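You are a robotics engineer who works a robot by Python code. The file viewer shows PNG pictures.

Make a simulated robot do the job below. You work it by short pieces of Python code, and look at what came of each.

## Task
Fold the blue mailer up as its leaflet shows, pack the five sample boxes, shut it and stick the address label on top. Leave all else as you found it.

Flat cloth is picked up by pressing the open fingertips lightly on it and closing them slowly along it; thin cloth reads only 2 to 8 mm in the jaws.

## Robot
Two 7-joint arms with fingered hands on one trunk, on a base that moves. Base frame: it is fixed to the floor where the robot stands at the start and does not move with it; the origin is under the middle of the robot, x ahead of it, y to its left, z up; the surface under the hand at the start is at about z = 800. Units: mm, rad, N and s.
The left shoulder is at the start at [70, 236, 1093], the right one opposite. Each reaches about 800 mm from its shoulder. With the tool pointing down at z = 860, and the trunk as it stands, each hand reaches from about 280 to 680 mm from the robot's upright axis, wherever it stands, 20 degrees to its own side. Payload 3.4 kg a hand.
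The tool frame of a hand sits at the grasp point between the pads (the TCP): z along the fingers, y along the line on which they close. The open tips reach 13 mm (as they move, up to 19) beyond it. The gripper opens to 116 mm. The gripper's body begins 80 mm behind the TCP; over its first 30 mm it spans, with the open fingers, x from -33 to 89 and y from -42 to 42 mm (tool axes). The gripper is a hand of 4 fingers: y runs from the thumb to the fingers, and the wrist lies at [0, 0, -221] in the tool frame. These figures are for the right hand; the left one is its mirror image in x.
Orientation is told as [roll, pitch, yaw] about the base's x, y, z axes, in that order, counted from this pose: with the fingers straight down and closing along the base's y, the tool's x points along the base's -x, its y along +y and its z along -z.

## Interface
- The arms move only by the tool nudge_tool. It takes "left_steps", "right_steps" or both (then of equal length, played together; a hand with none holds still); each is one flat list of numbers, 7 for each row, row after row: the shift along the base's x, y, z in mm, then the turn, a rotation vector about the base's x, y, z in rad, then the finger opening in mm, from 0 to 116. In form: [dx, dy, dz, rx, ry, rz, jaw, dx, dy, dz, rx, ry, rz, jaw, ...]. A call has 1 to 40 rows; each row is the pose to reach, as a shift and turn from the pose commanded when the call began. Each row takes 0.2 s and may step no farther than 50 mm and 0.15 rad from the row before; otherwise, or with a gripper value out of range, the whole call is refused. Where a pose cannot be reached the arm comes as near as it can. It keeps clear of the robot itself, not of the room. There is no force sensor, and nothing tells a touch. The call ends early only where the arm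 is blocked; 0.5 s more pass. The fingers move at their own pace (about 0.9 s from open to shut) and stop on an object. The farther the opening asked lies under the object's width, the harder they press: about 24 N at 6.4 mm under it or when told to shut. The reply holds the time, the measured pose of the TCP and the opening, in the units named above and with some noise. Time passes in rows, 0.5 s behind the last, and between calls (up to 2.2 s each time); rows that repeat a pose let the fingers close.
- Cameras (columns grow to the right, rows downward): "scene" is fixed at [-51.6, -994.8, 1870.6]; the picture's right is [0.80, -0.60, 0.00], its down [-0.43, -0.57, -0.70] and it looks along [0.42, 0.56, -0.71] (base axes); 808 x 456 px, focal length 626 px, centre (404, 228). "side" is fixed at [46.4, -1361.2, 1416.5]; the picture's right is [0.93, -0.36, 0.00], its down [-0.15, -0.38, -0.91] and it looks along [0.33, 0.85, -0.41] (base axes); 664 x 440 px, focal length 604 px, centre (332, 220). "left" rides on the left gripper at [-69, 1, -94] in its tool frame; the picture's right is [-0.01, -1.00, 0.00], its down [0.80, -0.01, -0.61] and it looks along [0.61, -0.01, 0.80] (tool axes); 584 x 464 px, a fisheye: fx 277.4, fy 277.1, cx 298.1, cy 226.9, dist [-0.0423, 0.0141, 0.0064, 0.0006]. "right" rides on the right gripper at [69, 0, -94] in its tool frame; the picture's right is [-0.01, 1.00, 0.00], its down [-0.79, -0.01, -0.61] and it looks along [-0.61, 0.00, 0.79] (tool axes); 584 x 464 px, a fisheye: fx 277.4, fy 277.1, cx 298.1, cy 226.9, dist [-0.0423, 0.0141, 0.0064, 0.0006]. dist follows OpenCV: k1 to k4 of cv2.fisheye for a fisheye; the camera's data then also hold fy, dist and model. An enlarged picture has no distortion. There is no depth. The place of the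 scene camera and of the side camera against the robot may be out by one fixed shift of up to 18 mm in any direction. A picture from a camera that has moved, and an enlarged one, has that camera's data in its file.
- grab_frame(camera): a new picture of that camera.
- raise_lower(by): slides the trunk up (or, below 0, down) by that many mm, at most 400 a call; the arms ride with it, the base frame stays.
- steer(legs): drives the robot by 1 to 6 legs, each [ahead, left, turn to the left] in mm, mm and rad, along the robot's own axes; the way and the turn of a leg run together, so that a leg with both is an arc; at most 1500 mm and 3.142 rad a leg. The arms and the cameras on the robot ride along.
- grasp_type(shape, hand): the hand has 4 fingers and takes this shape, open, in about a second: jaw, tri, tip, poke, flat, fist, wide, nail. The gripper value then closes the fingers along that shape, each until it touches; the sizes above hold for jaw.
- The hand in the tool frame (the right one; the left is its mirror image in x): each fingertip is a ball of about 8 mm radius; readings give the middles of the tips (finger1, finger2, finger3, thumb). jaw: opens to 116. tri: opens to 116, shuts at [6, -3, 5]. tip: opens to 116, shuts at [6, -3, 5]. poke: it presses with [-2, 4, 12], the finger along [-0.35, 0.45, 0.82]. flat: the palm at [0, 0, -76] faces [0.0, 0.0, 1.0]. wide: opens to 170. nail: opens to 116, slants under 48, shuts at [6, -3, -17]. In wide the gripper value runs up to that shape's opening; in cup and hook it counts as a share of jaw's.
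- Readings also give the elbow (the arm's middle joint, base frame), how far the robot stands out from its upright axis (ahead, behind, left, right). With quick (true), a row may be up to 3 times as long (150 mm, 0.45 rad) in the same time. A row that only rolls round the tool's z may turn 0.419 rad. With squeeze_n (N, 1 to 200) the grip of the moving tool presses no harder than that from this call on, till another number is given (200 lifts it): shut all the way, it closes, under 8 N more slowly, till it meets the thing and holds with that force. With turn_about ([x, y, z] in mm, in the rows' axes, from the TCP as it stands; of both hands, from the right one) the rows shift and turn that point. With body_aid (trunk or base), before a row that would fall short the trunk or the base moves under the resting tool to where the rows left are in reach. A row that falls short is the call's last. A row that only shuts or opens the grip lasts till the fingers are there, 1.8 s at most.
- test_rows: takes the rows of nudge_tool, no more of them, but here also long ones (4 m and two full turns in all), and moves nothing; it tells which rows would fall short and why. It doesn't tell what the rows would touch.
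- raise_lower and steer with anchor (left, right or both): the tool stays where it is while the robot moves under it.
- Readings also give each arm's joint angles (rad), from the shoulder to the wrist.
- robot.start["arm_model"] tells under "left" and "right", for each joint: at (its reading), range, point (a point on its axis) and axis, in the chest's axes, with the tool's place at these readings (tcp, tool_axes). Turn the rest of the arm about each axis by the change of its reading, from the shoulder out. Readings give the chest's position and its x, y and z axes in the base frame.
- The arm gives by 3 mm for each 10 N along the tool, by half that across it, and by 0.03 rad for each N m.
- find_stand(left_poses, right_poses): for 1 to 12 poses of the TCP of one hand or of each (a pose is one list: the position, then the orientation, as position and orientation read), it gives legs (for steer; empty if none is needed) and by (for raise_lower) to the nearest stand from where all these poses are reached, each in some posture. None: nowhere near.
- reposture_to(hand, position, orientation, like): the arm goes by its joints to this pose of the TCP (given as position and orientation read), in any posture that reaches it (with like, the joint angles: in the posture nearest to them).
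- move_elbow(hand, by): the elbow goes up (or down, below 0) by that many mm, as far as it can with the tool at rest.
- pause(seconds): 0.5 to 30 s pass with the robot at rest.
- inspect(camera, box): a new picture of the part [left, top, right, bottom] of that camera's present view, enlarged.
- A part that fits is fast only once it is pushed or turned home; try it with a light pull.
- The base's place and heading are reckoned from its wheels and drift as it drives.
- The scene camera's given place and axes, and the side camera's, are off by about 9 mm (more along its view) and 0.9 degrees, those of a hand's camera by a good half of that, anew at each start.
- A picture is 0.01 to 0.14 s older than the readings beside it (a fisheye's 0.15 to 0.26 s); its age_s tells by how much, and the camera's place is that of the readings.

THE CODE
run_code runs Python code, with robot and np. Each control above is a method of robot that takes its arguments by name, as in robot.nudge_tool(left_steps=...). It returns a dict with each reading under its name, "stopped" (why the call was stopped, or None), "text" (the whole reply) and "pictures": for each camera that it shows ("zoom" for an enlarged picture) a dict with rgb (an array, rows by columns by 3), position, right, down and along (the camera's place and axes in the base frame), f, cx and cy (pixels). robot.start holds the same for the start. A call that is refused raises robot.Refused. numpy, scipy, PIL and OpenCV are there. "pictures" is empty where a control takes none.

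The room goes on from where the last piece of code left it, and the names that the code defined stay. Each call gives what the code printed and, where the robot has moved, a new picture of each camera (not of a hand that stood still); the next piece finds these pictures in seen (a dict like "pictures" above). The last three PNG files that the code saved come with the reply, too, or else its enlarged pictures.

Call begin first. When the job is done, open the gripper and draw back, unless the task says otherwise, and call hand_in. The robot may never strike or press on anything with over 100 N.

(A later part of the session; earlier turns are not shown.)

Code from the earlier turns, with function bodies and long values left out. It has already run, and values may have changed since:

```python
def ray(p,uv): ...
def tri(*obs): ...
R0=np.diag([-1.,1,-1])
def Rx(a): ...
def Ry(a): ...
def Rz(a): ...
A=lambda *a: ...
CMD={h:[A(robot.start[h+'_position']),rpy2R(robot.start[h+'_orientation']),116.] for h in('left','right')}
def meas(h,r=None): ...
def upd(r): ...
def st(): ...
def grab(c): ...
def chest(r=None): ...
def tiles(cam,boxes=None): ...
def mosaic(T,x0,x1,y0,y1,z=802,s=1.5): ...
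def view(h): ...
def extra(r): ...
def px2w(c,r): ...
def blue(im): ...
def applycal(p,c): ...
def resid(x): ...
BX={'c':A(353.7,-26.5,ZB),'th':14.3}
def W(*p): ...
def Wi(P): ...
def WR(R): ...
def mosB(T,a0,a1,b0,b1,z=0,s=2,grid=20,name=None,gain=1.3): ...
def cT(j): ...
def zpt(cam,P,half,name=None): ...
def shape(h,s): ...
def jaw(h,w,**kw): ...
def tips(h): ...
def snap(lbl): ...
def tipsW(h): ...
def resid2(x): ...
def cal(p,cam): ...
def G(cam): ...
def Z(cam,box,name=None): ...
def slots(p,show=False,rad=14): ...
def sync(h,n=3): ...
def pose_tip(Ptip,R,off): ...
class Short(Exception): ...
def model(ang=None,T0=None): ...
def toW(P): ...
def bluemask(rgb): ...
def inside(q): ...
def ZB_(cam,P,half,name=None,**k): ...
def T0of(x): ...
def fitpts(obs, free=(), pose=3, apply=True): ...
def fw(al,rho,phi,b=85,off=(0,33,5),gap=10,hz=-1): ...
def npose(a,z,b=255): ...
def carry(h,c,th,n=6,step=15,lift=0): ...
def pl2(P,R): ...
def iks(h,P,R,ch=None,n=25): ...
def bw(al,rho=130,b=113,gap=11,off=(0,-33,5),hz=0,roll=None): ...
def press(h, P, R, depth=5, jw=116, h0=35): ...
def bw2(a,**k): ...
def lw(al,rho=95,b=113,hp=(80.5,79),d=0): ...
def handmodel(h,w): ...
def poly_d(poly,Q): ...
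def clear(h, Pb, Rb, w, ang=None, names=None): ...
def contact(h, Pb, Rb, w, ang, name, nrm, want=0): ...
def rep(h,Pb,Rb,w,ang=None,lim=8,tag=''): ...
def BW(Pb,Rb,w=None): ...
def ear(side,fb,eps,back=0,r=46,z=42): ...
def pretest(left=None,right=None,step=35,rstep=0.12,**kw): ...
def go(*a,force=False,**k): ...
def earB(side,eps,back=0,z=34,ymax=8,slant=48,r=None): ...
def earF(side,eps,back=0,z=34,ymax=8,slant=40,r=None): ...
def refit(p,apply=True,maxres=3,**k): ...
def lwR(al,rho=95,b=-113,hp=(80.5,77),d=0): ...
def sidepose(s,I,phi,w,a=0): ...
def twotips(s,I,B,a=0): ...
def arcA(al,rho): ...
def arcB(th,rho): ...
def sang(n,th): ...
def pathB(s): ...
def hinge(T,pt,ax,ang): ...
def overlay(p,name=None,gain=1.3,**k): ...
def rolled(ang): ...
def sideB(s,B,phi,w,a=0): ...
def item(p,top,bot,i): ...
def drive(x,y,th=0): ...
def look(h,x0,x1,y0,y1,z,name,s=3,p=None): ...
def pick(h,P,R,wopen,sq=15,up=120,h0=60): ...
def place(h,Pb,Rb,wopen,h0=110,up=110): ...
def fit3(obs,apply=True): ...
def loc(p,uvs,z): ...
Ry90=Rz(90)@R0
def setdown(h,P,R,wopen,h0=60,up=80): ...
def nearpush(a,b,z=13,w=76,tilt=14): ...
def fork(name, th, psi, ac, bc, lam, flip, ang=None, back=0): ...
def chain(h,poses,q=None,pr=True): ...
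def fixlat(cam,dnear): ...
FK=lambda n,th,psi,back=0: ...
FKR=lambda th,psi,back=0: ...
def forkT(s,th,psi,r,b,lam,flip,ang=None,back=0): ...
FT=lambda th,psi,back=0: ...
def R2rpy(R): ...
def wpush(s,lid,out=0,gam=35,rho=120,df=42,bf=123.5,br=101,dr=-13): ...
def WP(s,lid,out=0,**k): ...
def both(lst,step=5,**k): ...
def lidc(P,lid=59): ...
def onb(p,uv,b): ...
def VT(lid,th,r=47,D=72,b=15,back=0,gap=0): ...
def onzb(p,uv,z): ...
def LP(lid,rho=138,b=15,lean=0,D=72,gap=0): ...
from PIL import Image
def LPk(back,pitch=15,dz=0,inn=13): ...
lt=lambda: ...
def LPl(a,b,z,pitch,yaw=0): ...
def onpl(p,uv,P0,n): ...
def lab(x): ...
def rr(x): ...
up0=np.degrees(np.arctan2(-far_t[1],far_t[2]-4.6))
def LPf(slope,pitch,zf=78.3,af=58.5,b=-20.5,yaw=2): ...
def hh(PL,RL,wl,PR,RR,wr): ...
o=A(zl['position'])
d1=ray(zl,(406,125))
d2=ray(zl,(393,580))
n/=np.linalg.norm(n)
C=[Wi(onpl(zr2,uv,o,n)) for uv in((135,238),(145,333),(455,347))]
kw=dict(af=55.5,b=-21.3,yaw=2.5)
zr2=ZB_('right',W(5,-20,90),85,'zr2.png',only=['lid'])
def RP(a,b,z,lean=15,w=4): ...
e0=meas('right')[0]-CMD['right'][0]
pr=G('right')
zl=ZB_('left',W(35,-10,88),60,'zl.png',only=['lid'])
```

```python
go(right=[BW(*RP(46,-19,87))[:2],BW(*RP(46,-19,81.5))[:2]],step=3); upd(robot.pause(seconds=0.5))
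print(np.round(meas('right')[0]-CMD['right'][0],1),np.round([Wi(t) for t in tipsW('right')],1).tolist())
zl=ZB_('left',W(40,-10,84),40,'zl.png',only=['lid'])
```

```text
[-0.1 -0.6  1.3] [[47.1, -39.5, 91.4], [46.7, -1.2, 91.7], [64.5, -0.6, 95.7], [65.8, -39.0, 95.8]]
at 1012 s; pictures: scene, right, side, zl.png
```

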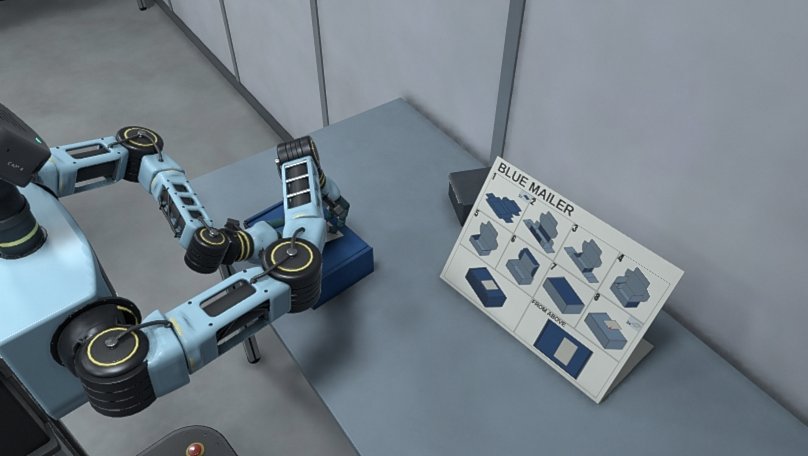

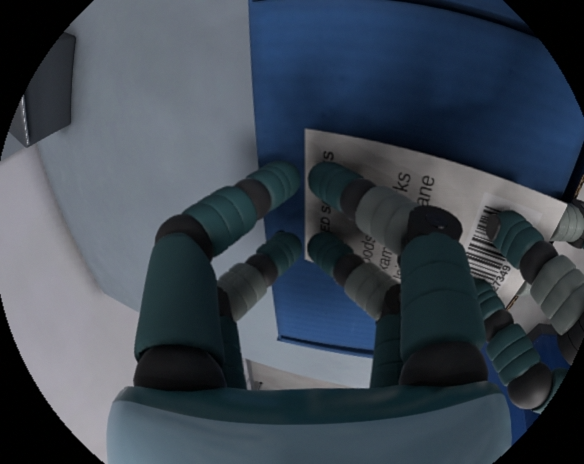

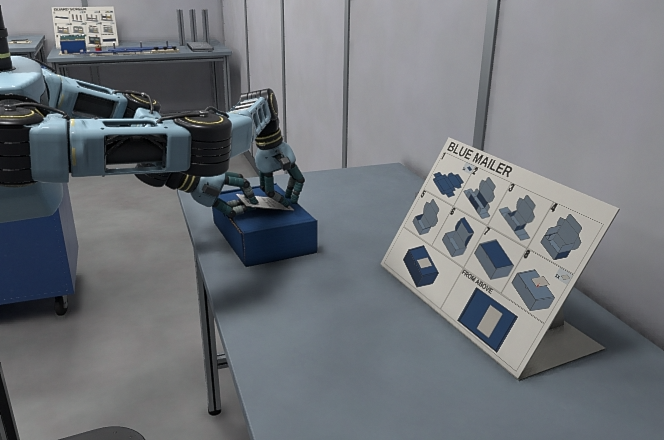

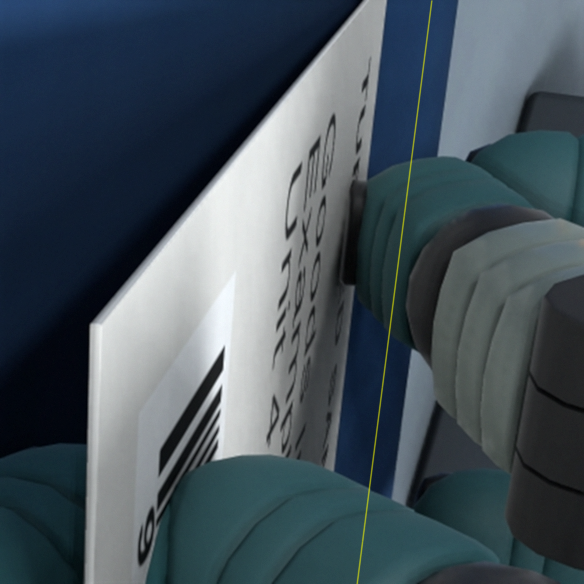

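```python
P0=Wi(CMD['left'][0]); Rb=Rz(-BX['th'])@CMD['left'][1]
go(left=[BW(P0+A(1.5,0,2.5),Rb,14)],step=2); jaw('left',14)
print(np.round([Wi(t) for t in tipsW('left')],1).tolist())
go(left=[BW(P0+A(-12,0,2),Rb)],right=[BW(*RP(46,-19,80.8))[:2]],step=3)
zl=ZB_('left',W(-10,-10,88),70,'zl0.png',only=['lid'])
go(left=[BW(P0+A(-26,0,0),Rb),BW(P0+A(-42,0,0),Rb)],right=[BW(*RP(46,-19,80.2))[:2],BW(*RP(46,-19,79))[:2]],step=3)
print(np.round([Wi(t) for t in tipsW('left')],1).tolist())
zl=ZB_('left',W(-20,-10,84),70,'zl.png',only=['lid'])
```

```text
[[-40.9, -3.0, 89.5], [-38.4, -41.3, 91.3], [-23.5, -40.7, 116.7], [-25.5, -3.8, 117.3]]
[[-82.7, -2.9, 87.0], [-80.3, -41.3, 88.8], [-65.3, -40.6, 114.2], [-67.3, -3.8, 114.8]]
at 1019 s; pictures: scene, left, side, zl0.png, zl.png
```

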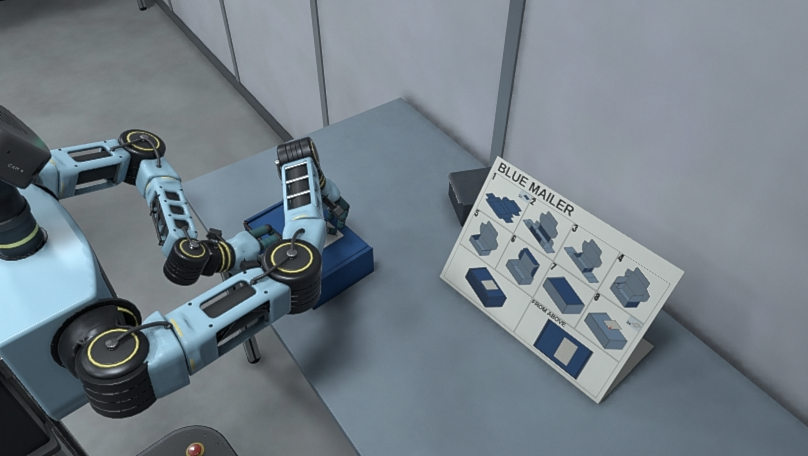

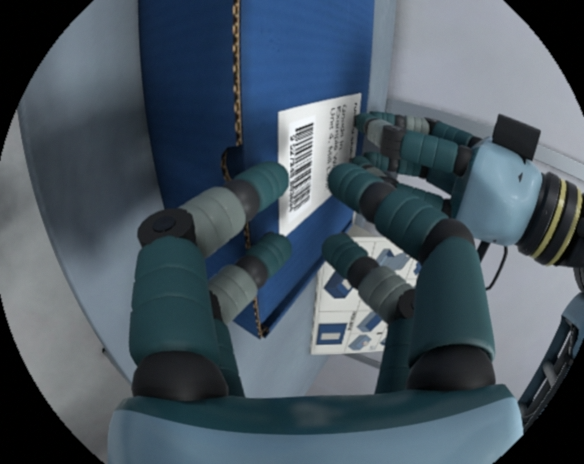

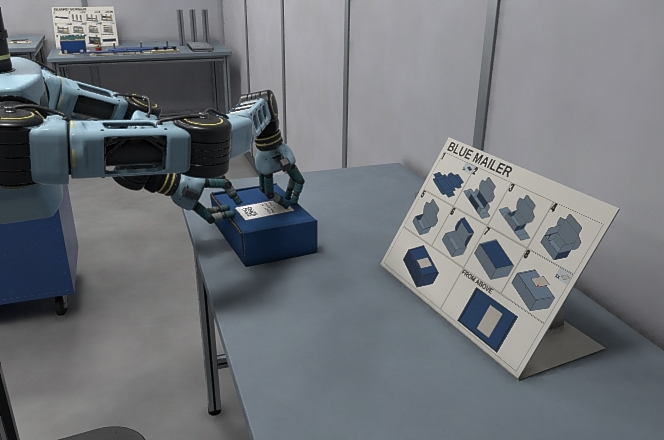

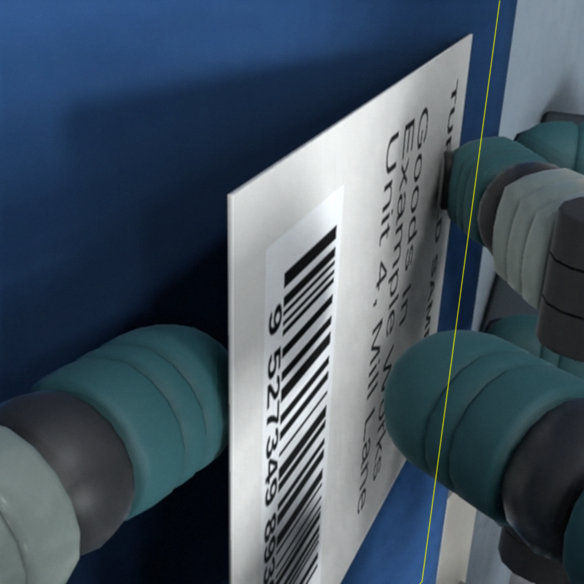

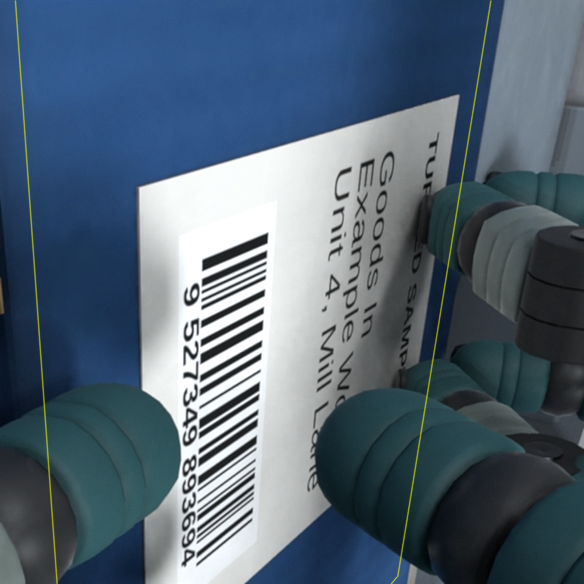

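```python
go(left=[BW(P0+A(-48,0,25),Rb),BW(P0+A(-45,20,80),Rb)],right=[BW(*RP(46,-19,95))[:2],BW(*RP(46,-60,170))[:2]],step=10)
go(right=[(A(380,-380,1010),Rx(25)@Rz(92)@R0,100)],step=25)
go(left=[BW(A(-5,-10,190),Ry90,100)],step=20,rstep=0.1); st()
p=G('left'); c=W(0,0,0)
look('left',c[0]-110,c[0]+110,c[1]-150,c[1]+150,879.5,'top.png',s=3.5,p=p)
zr2=ZB_('right',W(0,-40,78),100,'zr2.png',only=['lid'])
```

```text
left [ 344.8 -149.2  992.5] rpy [-0.1 -0.3 92.1] w 102.0 err [ 0.8 -0.9  0.5] [ 0.3 -0.1 -0.1] q [ 1.48  0.2  -1.23  1.26  1.37 -1.85 -2.13] elb [ 152.   76. 1138.]
right [ 380.3 -381.  1007.4] rpy [ -1.3 -25.1  92.4] w 100.3 err [ 0.3 -1.  -2.6] [ 0.1 -0.3 -0. ] q [ 1.41  0.83 -1.16  1.41 -1.37  1.58  0.6 ] elb [ 114. -612. 1133.]
t 1027.5 base [-181.0, -203.9, 0.049] chest z 1153.2 stopped None
at 1028 s; pictures: scene, right, left, side, top.png, zr2.png
```

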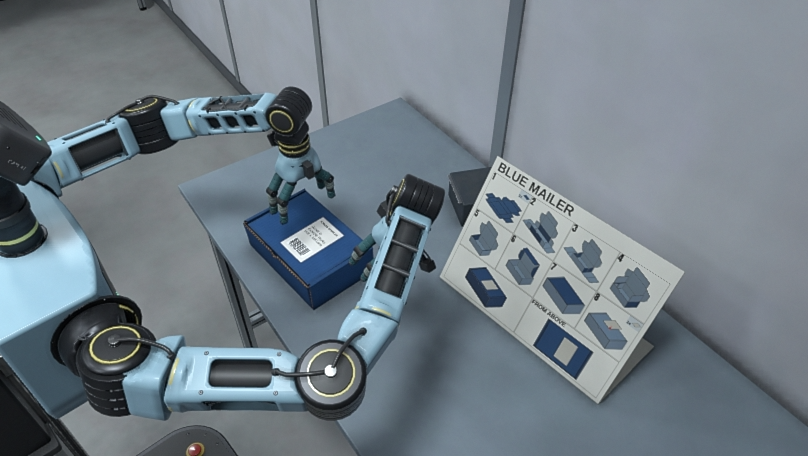

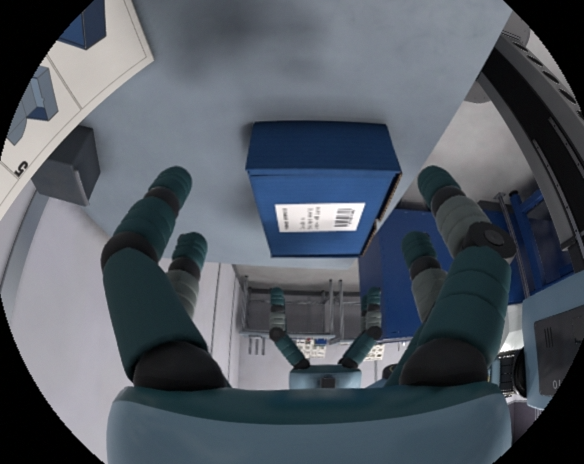

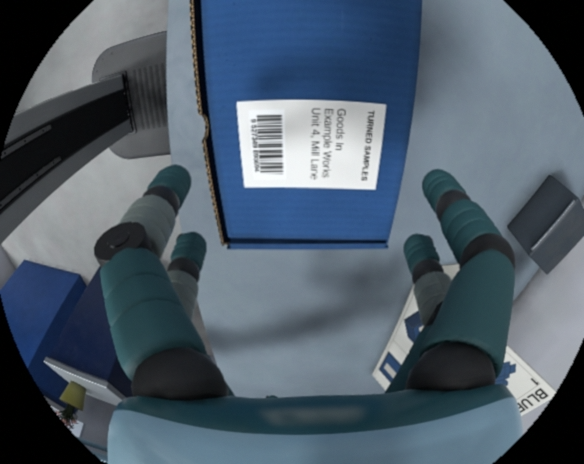

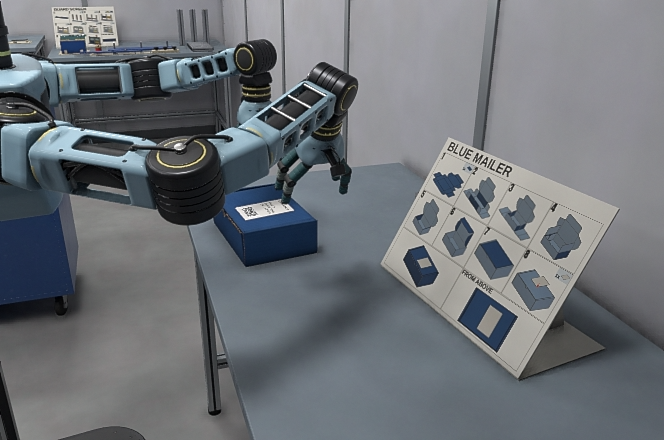

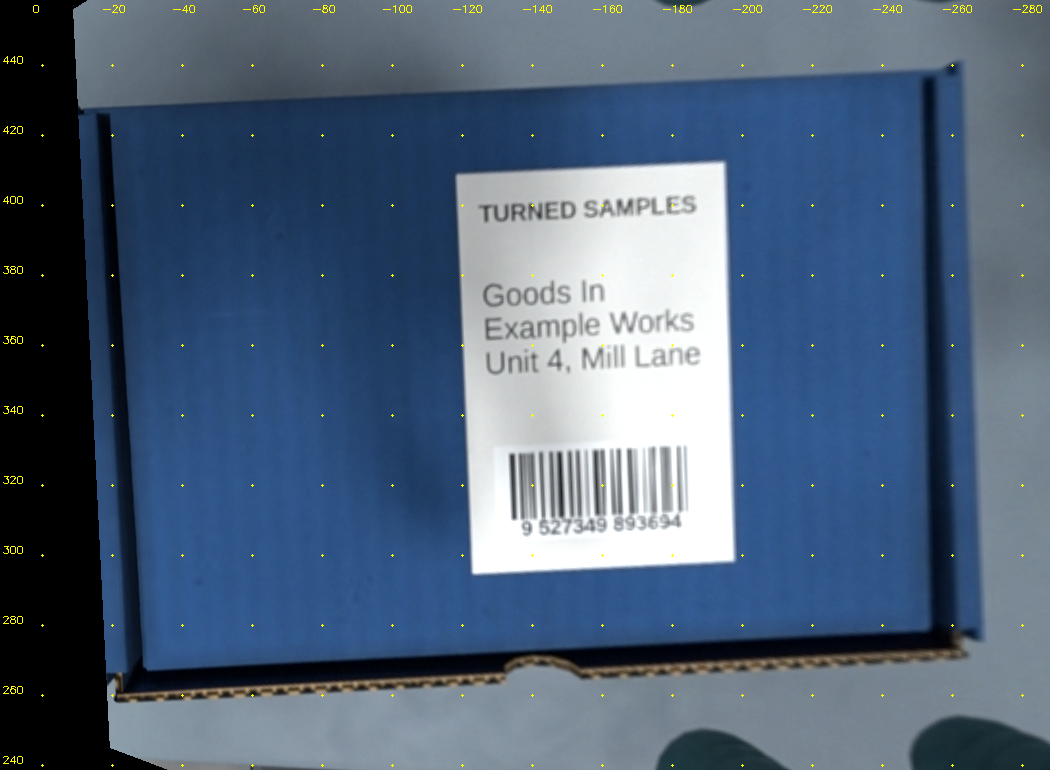

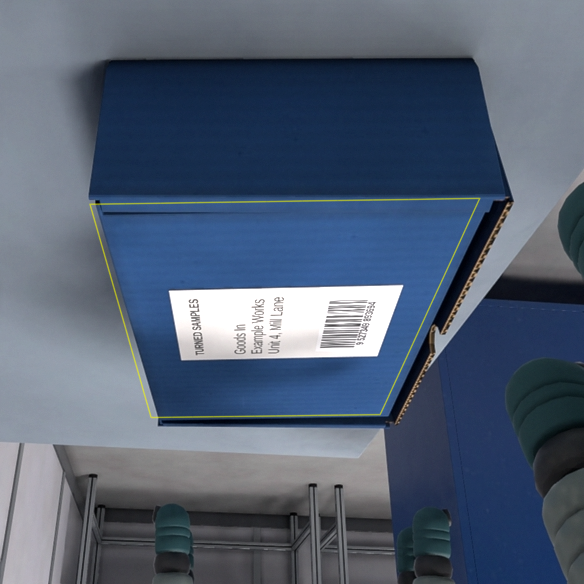

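```python
lc=Wi(A(353.5,-158.5,879)); print(lc)
def presslab(a,b,w,z0=93,want=3.0,zmin=80):
    go(left=[BW(A(a,b,112),Ry90,w)],step=15); sync('left',2)
    go(left=[BW(A(a,b,z0+2),Ry90)],step=5); upd(robot.pause(seconds=0.5)); e0=(meas('left')[0]-CMD['left'][0])[2]
    z=z0; log=[]
    while z>=zmin:
        go(left=[BW(A(a,b,z),Ry90)],step=3,force=True); zz=Wi(meas('left')[0])[2]; gv=zz-z-e0; log.append((z,round(zz,1),round(gv,1)))
        if gv>=want: break
        z-=1.5
    upd(robot.pause(seconds=2)); print(a,b,w,[(a_,float(b_),float(c_)) for a_,b_,c_ in log],'tips',np.round([Wi(t)[2] for t in tipsW('left')],1))
    go(left=[BW(A(a,b,100),Ry90),BW(A(a,b,112),Ry90)],step=5)
presslab(lc[0],lc[1],16)
zr2=ZB_('right',W(0,-40,78),100,'zr2.png',only=['lid'])
```

```text
[  4.08304524 -20.61513786  77.        ]
4.083045242660631 -20.61513785788806 16 [(93, 93.5, 1.4), (91.5, 91.0, 0.4), (90.0, 90.8, 1.7), (88.5, 90.8, 3.2)] tips [85.2 86.  86.6 86.9]
at 1038 s; pictures: scene, left, side, zr2.png
```

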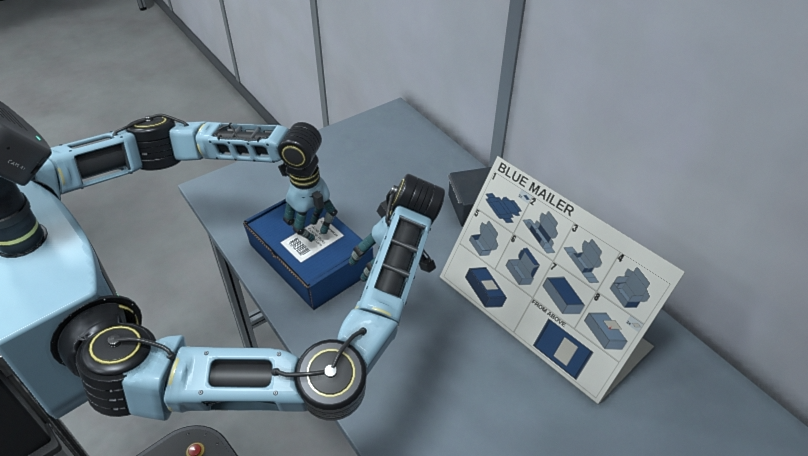

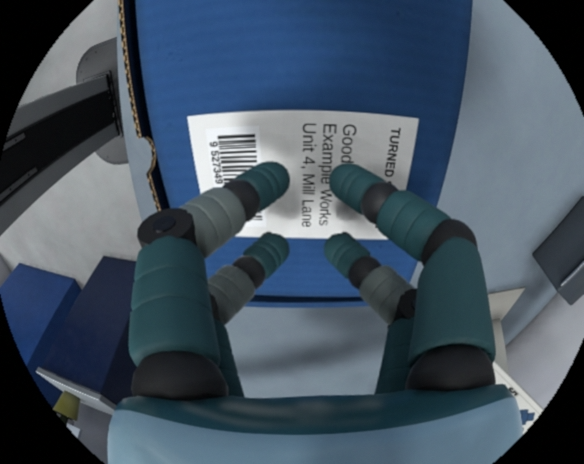

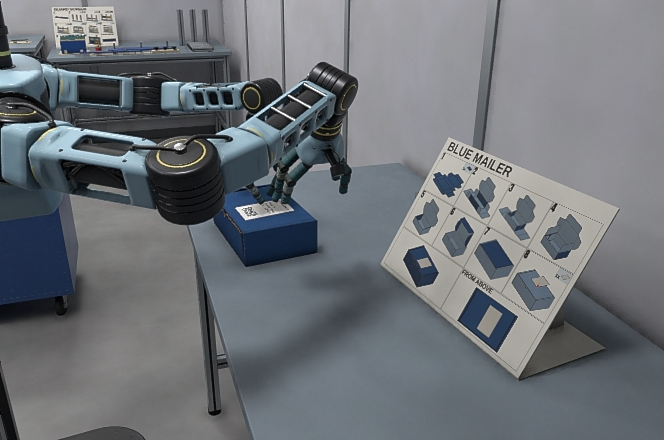

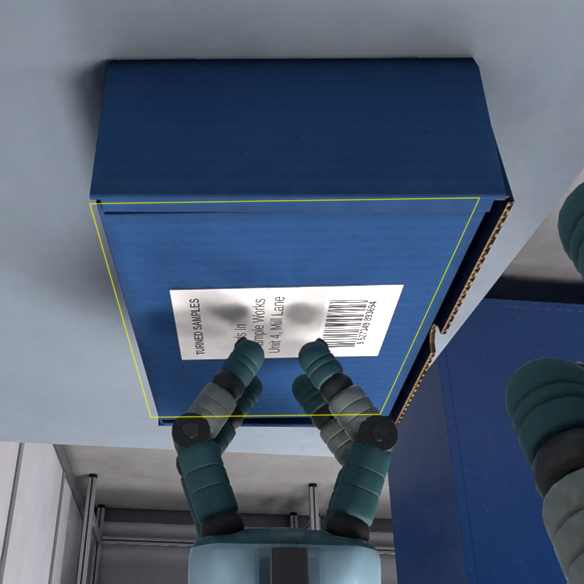

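```python
presslab(lc[0]-30,lc[1]+9,16,z0=91,want=3.5)
presslab(lc[0]-30,lc[1]-9,16,z0=91,want=3.5)
presslab(lc[0]+30,lc[1]-9,16,z0=93,want=3.5)
presslab(lc[0]+30,lc[1]+9,16,z0=93,want=3.5)
presslab(lc[0],lc[1],6,z0=92,want=4.5)
go(left=[BW(A(-5,0,200),Ry90,100)],step=20); st()
p=G('left'); look('left',c[0]-110,c[0]+110,c[1]-150,c[1]+150,879.5,'top.png',s=3.5,p=p)
zr2=ZB_('right',W(0,-40,78),100,'zr2.png',only=['lid'])
```

```text
-25.91695475733937 -11.615137857888062 16 [(91, 90.6, -0.7), (89.5, 90.9, 1.1), (88.0, 91.0, 2.7), (86.5, 90.9, 4.1)] tips [86.3 86.5 86.5 86.1]
-25.91695475733937 -29.61513785788806 16 [(91, 90.6, -0.3), (89.5, 90.4, 1.0), (88.0, 91.3, 3.4), (86.5, 91.0, 4.6)] tips [86.5 87.  86.8 86.3]
34.08304524266063 -29.61513785788806 16 [(93, 93.5, 0.6), (91.5, 92.8, 1.4), (90.0, 92.6, 2.7), (88.5, 92.3, 3.9)] tips [87.2 87.5 87.3 88.1]
34.08304524266063 -11.615137857888062 16 [(93, 94.8, 0.8), (91.5, 92.4, -0.1), (90.0, 93.2, 2.2), (88.5, 92.9, 3.4), (87.0, 93.0, 5.0)] tips [87.8 88.1 88.4 87.7]
4.083045242660631 -20.61513785788806 6 [(92, 91.5, 1.0), (90.5, 91.3, 2.3), (89.0, 91.1, 3.6), (87.5, 90.9, 4.9)] tips [86.1 86.5 86.1 86.1]
left [ 343.5 -137.9 1001.6] rpy [ 0.2 -0.1 92.4] w 99.9 err [-0.1  0.4 -0.4] [0.1 0.2 0.2] q [ 1.53  0.25 -1.28  1.28  1.45 -1.83 -2.13] elb [ 147.   88. 1151.]
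right [ 379.5 -379.4 1008.8] rpy [ -1.3 -25.1  92.4] w 100.3 err [-0.5  0.6 -1.2] [ 0.1 -0.3 -0. ] q [ 1.41  0.83 -1.16  1.41 -1.37  1.59  0.6 ] elb [ 112. -613. 1133.]
t 1089.4 base [-181.0, -203.9, 0.049] chest z 1154.5 stopped None
at 1089 s; pictures: scene, left, side, top.png, zr2.png
```

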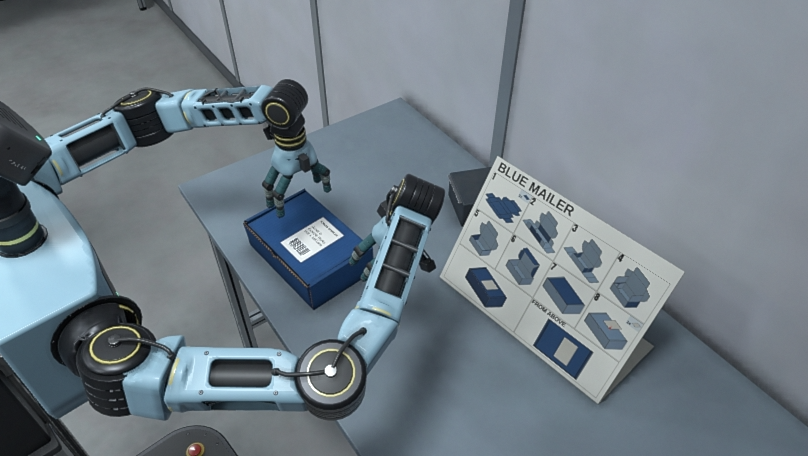

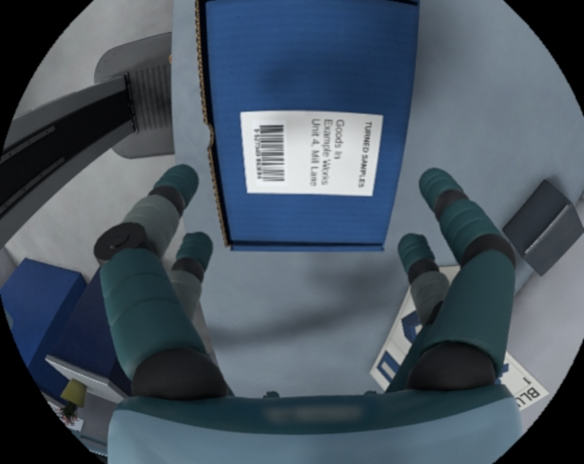

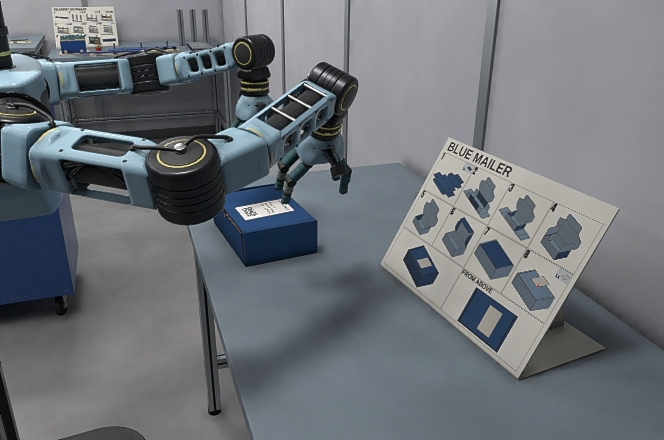

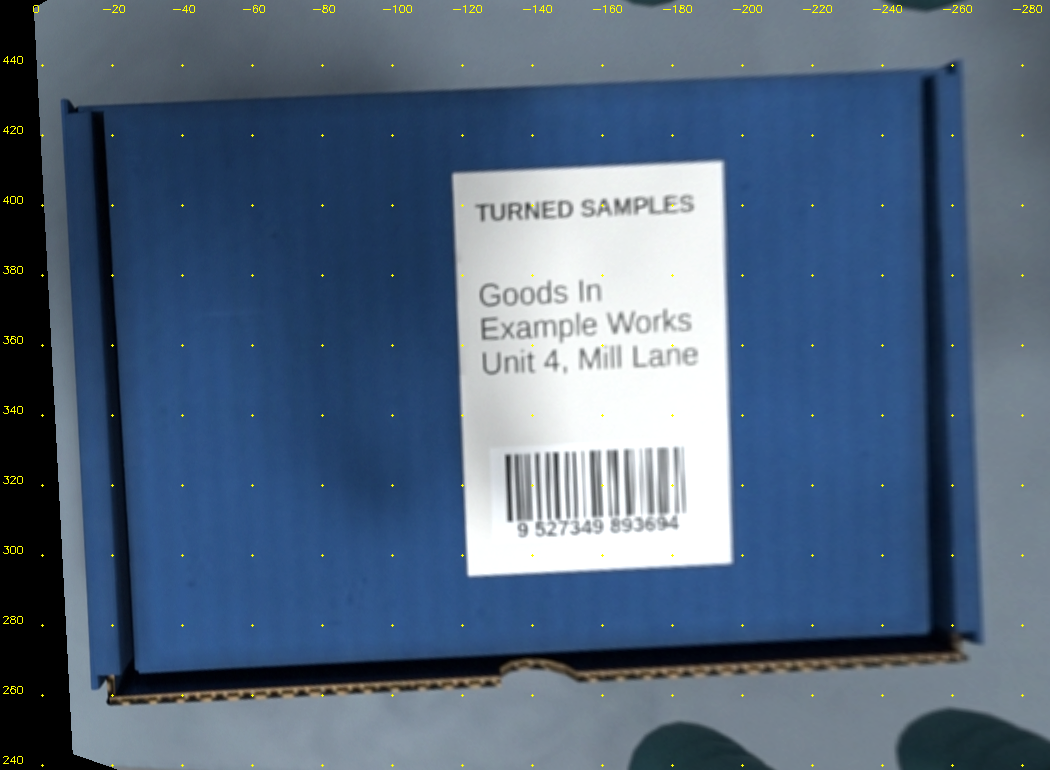

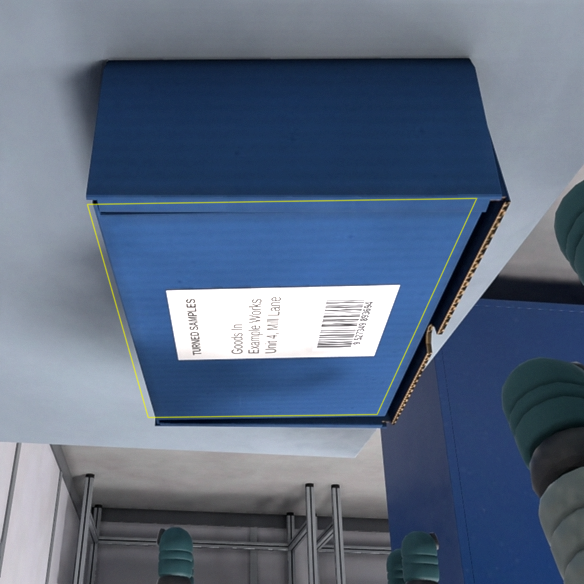

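```python
Rt=Ry(-1.5)@Ry90
go(left=[BW(A(lc[0],lc[1]-3,110),Rt,76)],step=20); sync('left',2)
go(left=[BW(A(lc[0],lc[1]-3,94),Rt)],step=5); upd(robot.pause(seconds=0.5)); e0=(meas('left')[0]-CMD['left'][0])[2]
z=92
while z>84:
    go(left=[BW(A(lc[0],lc[1]-3,z),Rt)],step=3,force=True); gv=Wi(meas('left')[0])[2]-z-e0
    if gv>1.6: break
    z-=1
print(z,gv,np.round([Wi(t) for t in tipsW('left')],1).tolist())
go(left=[BW(A(lc[0],lc[1]+4,z),Rt)],step=1.5); print(np.round([Wi(t) for t in tipsW('left')],1).tolist())
go(left=[BW(A(lc[0],lc[1]+4,100),Rt)],step=4)
go(left=[BW(A(-5,0,200),Ry90,100)],step=20)
p=G('left'); look('left',c[0]-110,c[0]+110,c[1]-150,c[1]+150,879.5,'top.png',s=3.5,p=p)
zr2=ZB_('right',W(0,-40,78),100,'zr2.png',only=['lid'])
```

```text
91 1.6999999999999318 [[-41.5, -5.8, 84.9], [-40.9, -43.3, 85.3], [49.6, -44.3, 87.3], [49.1, -4.9, 87.9]]
[[-41.7, 2.4, 84.5], [-41.1, -35.1, 84.9], [49.5, -36.2, 86.9], [48.9, 3.2, 87.5]]
at 1099 s; pictures: scene, side, top.png, zr2.png
```

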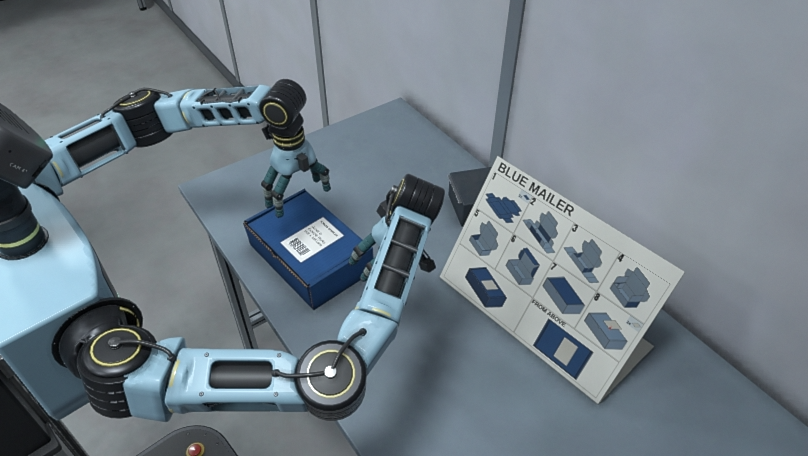

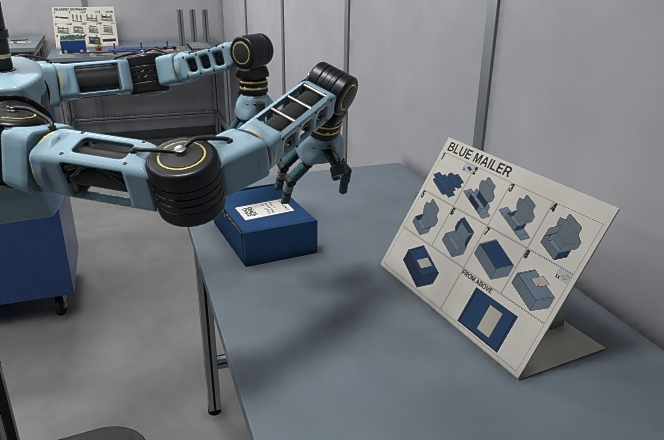

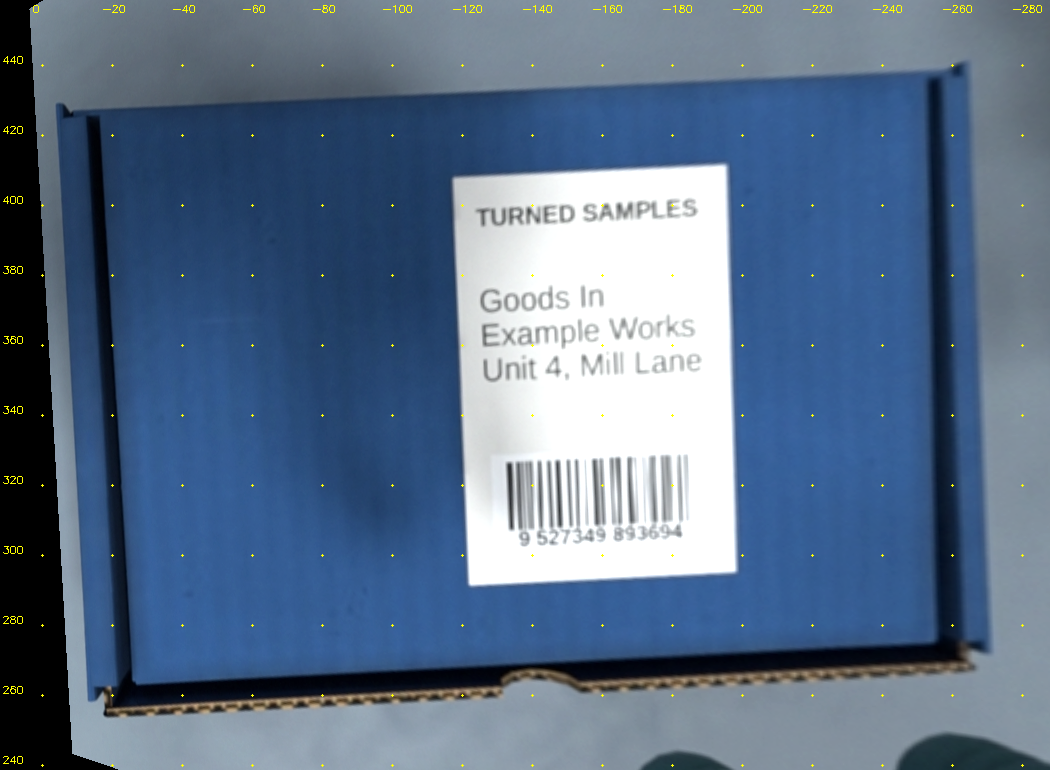

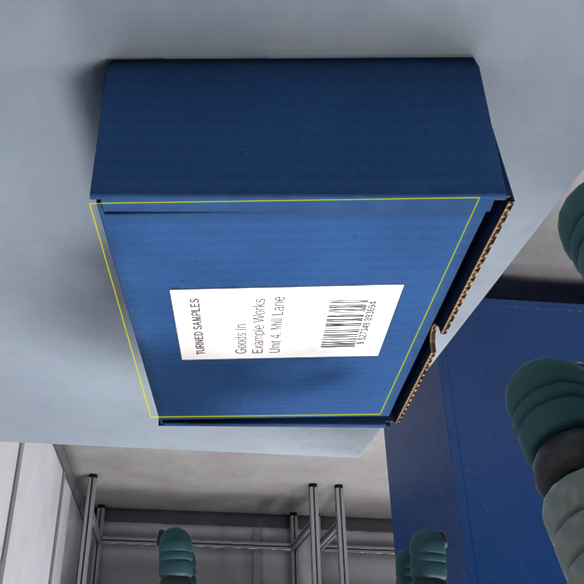

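```python
go(left=[(A(220,90,1080),Rz(80)@R0,116)],right=[(A(180,-560,1080),Rz(60)@R0,116)],step=30)
upd(robot.pause(seconds=20)); st()
s0=robot.start['pictures']['scene']['rgb']; s1=grab('scene')['rgb']
Image.fromarray(np.vstack([s0[60:420,150:720],s1[60:420,150:720]])).resize((912,1152),Image.LANCZOS).save('cmp.png')
Z('scene',[230,175,390,320],'z1.png'); Z('side',[190,165,340,280],'z2.png')
```

```text
left [ 219.    90.3 1079.5] rpy [-0.1 -0.3 79.9] w 115.1 err [-1.   0.3 -0.5] [ 0.3 -0.2 -0.1] q [ 1.72  1.13 -1.26  1.96  1.8  -1.96 -2.49] elb [   7.  278. 1184.]
right [ 179.9 -560.8 1081.4] rpy [-0.1  0.  59.7] w 115.9 err [-0.1 -0.8  1.4] [-0.1 -0.1 -0.3] q [ 1.53  1.54 -1.02  2.1  -1.29  2.01  1.2 ] elb [ -50. -711. 1169.]
t 1121.8 base [-181.0, -203.9, 0.049] chest z 1150.7 stopped None
at 1122 s; pictures: scene, right, left, side, cmp.png, z1.png, z2.png
```

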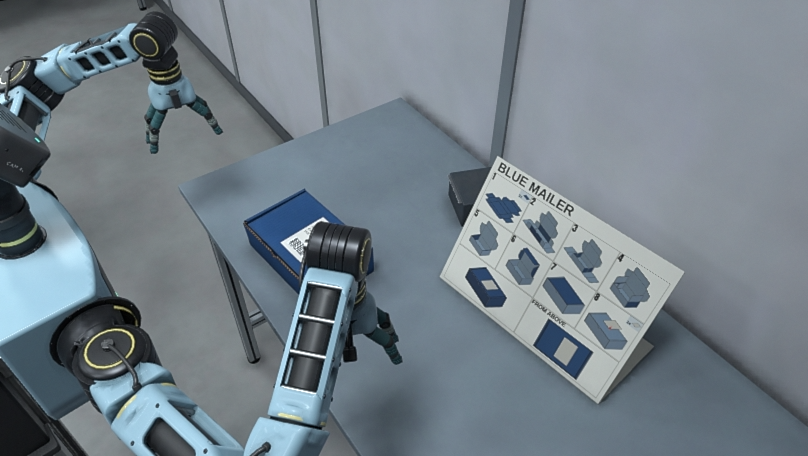

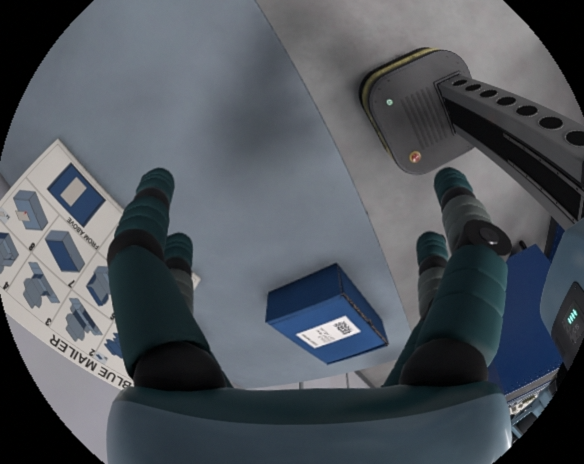

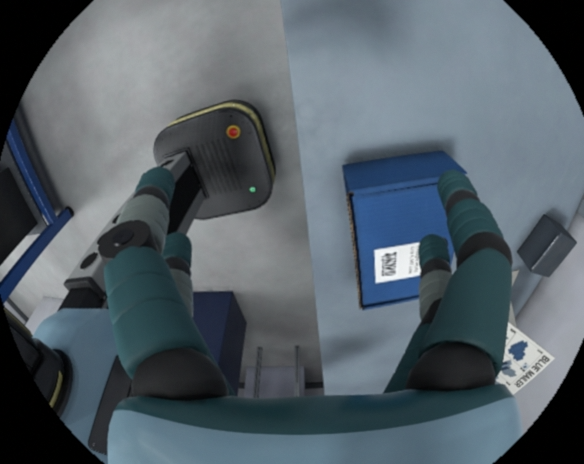

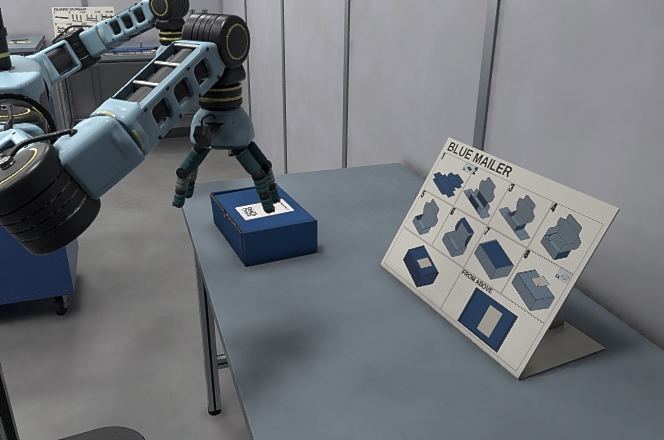

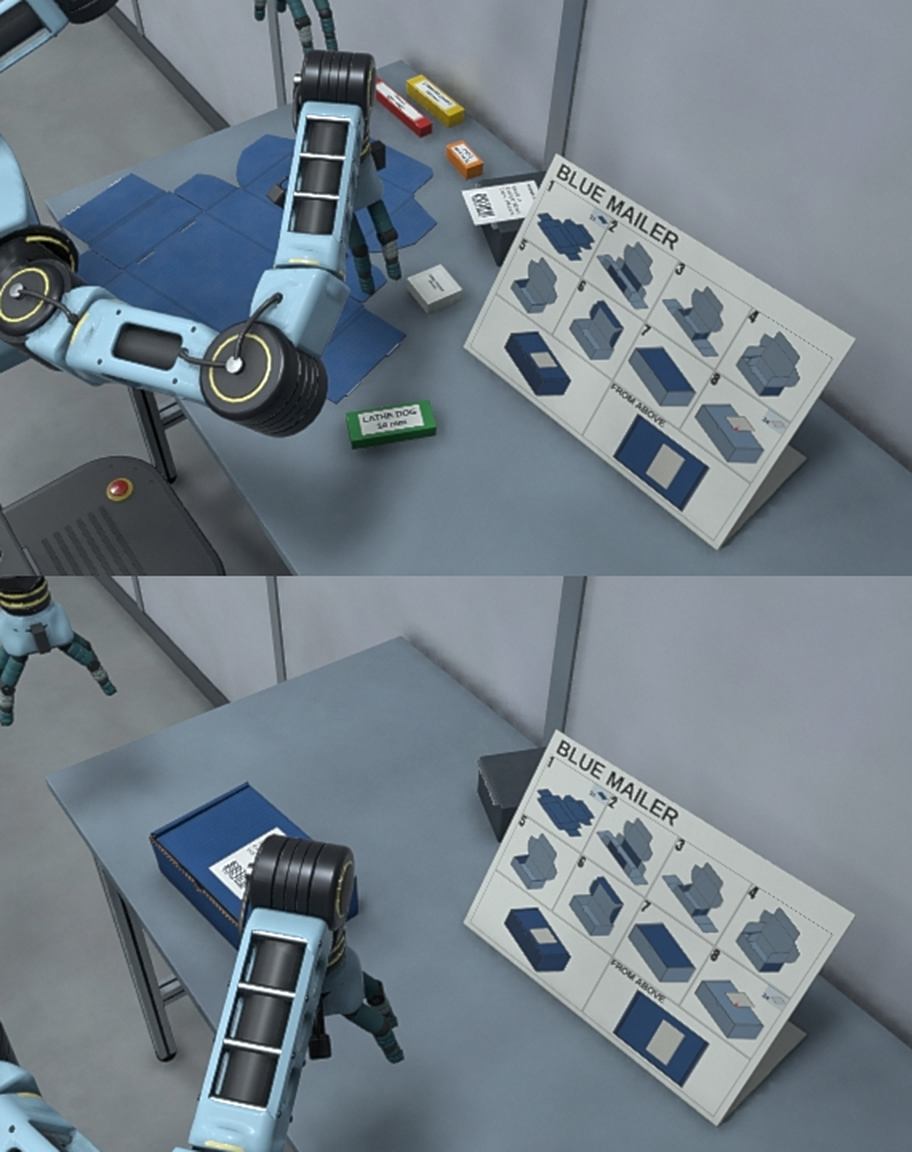

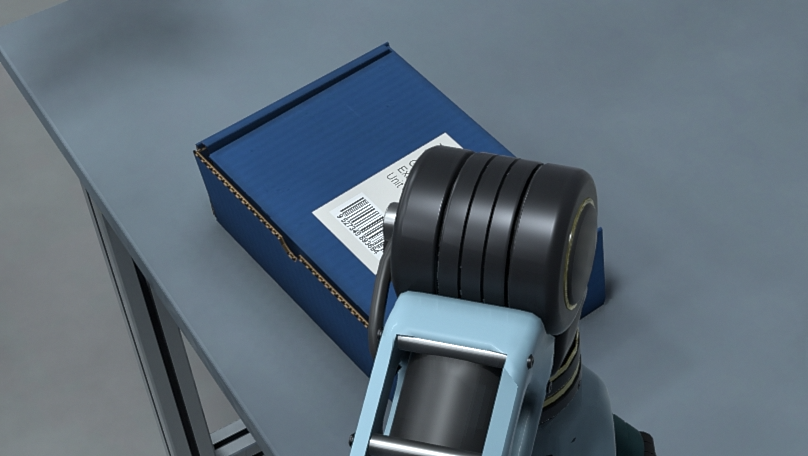

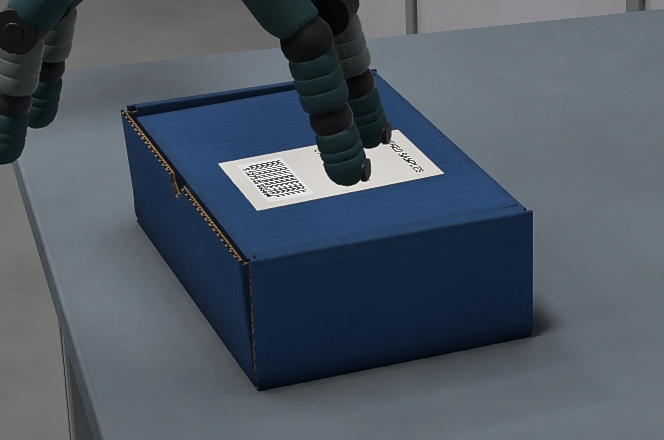

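Request:
hand_in()

```text
Handed in.
```

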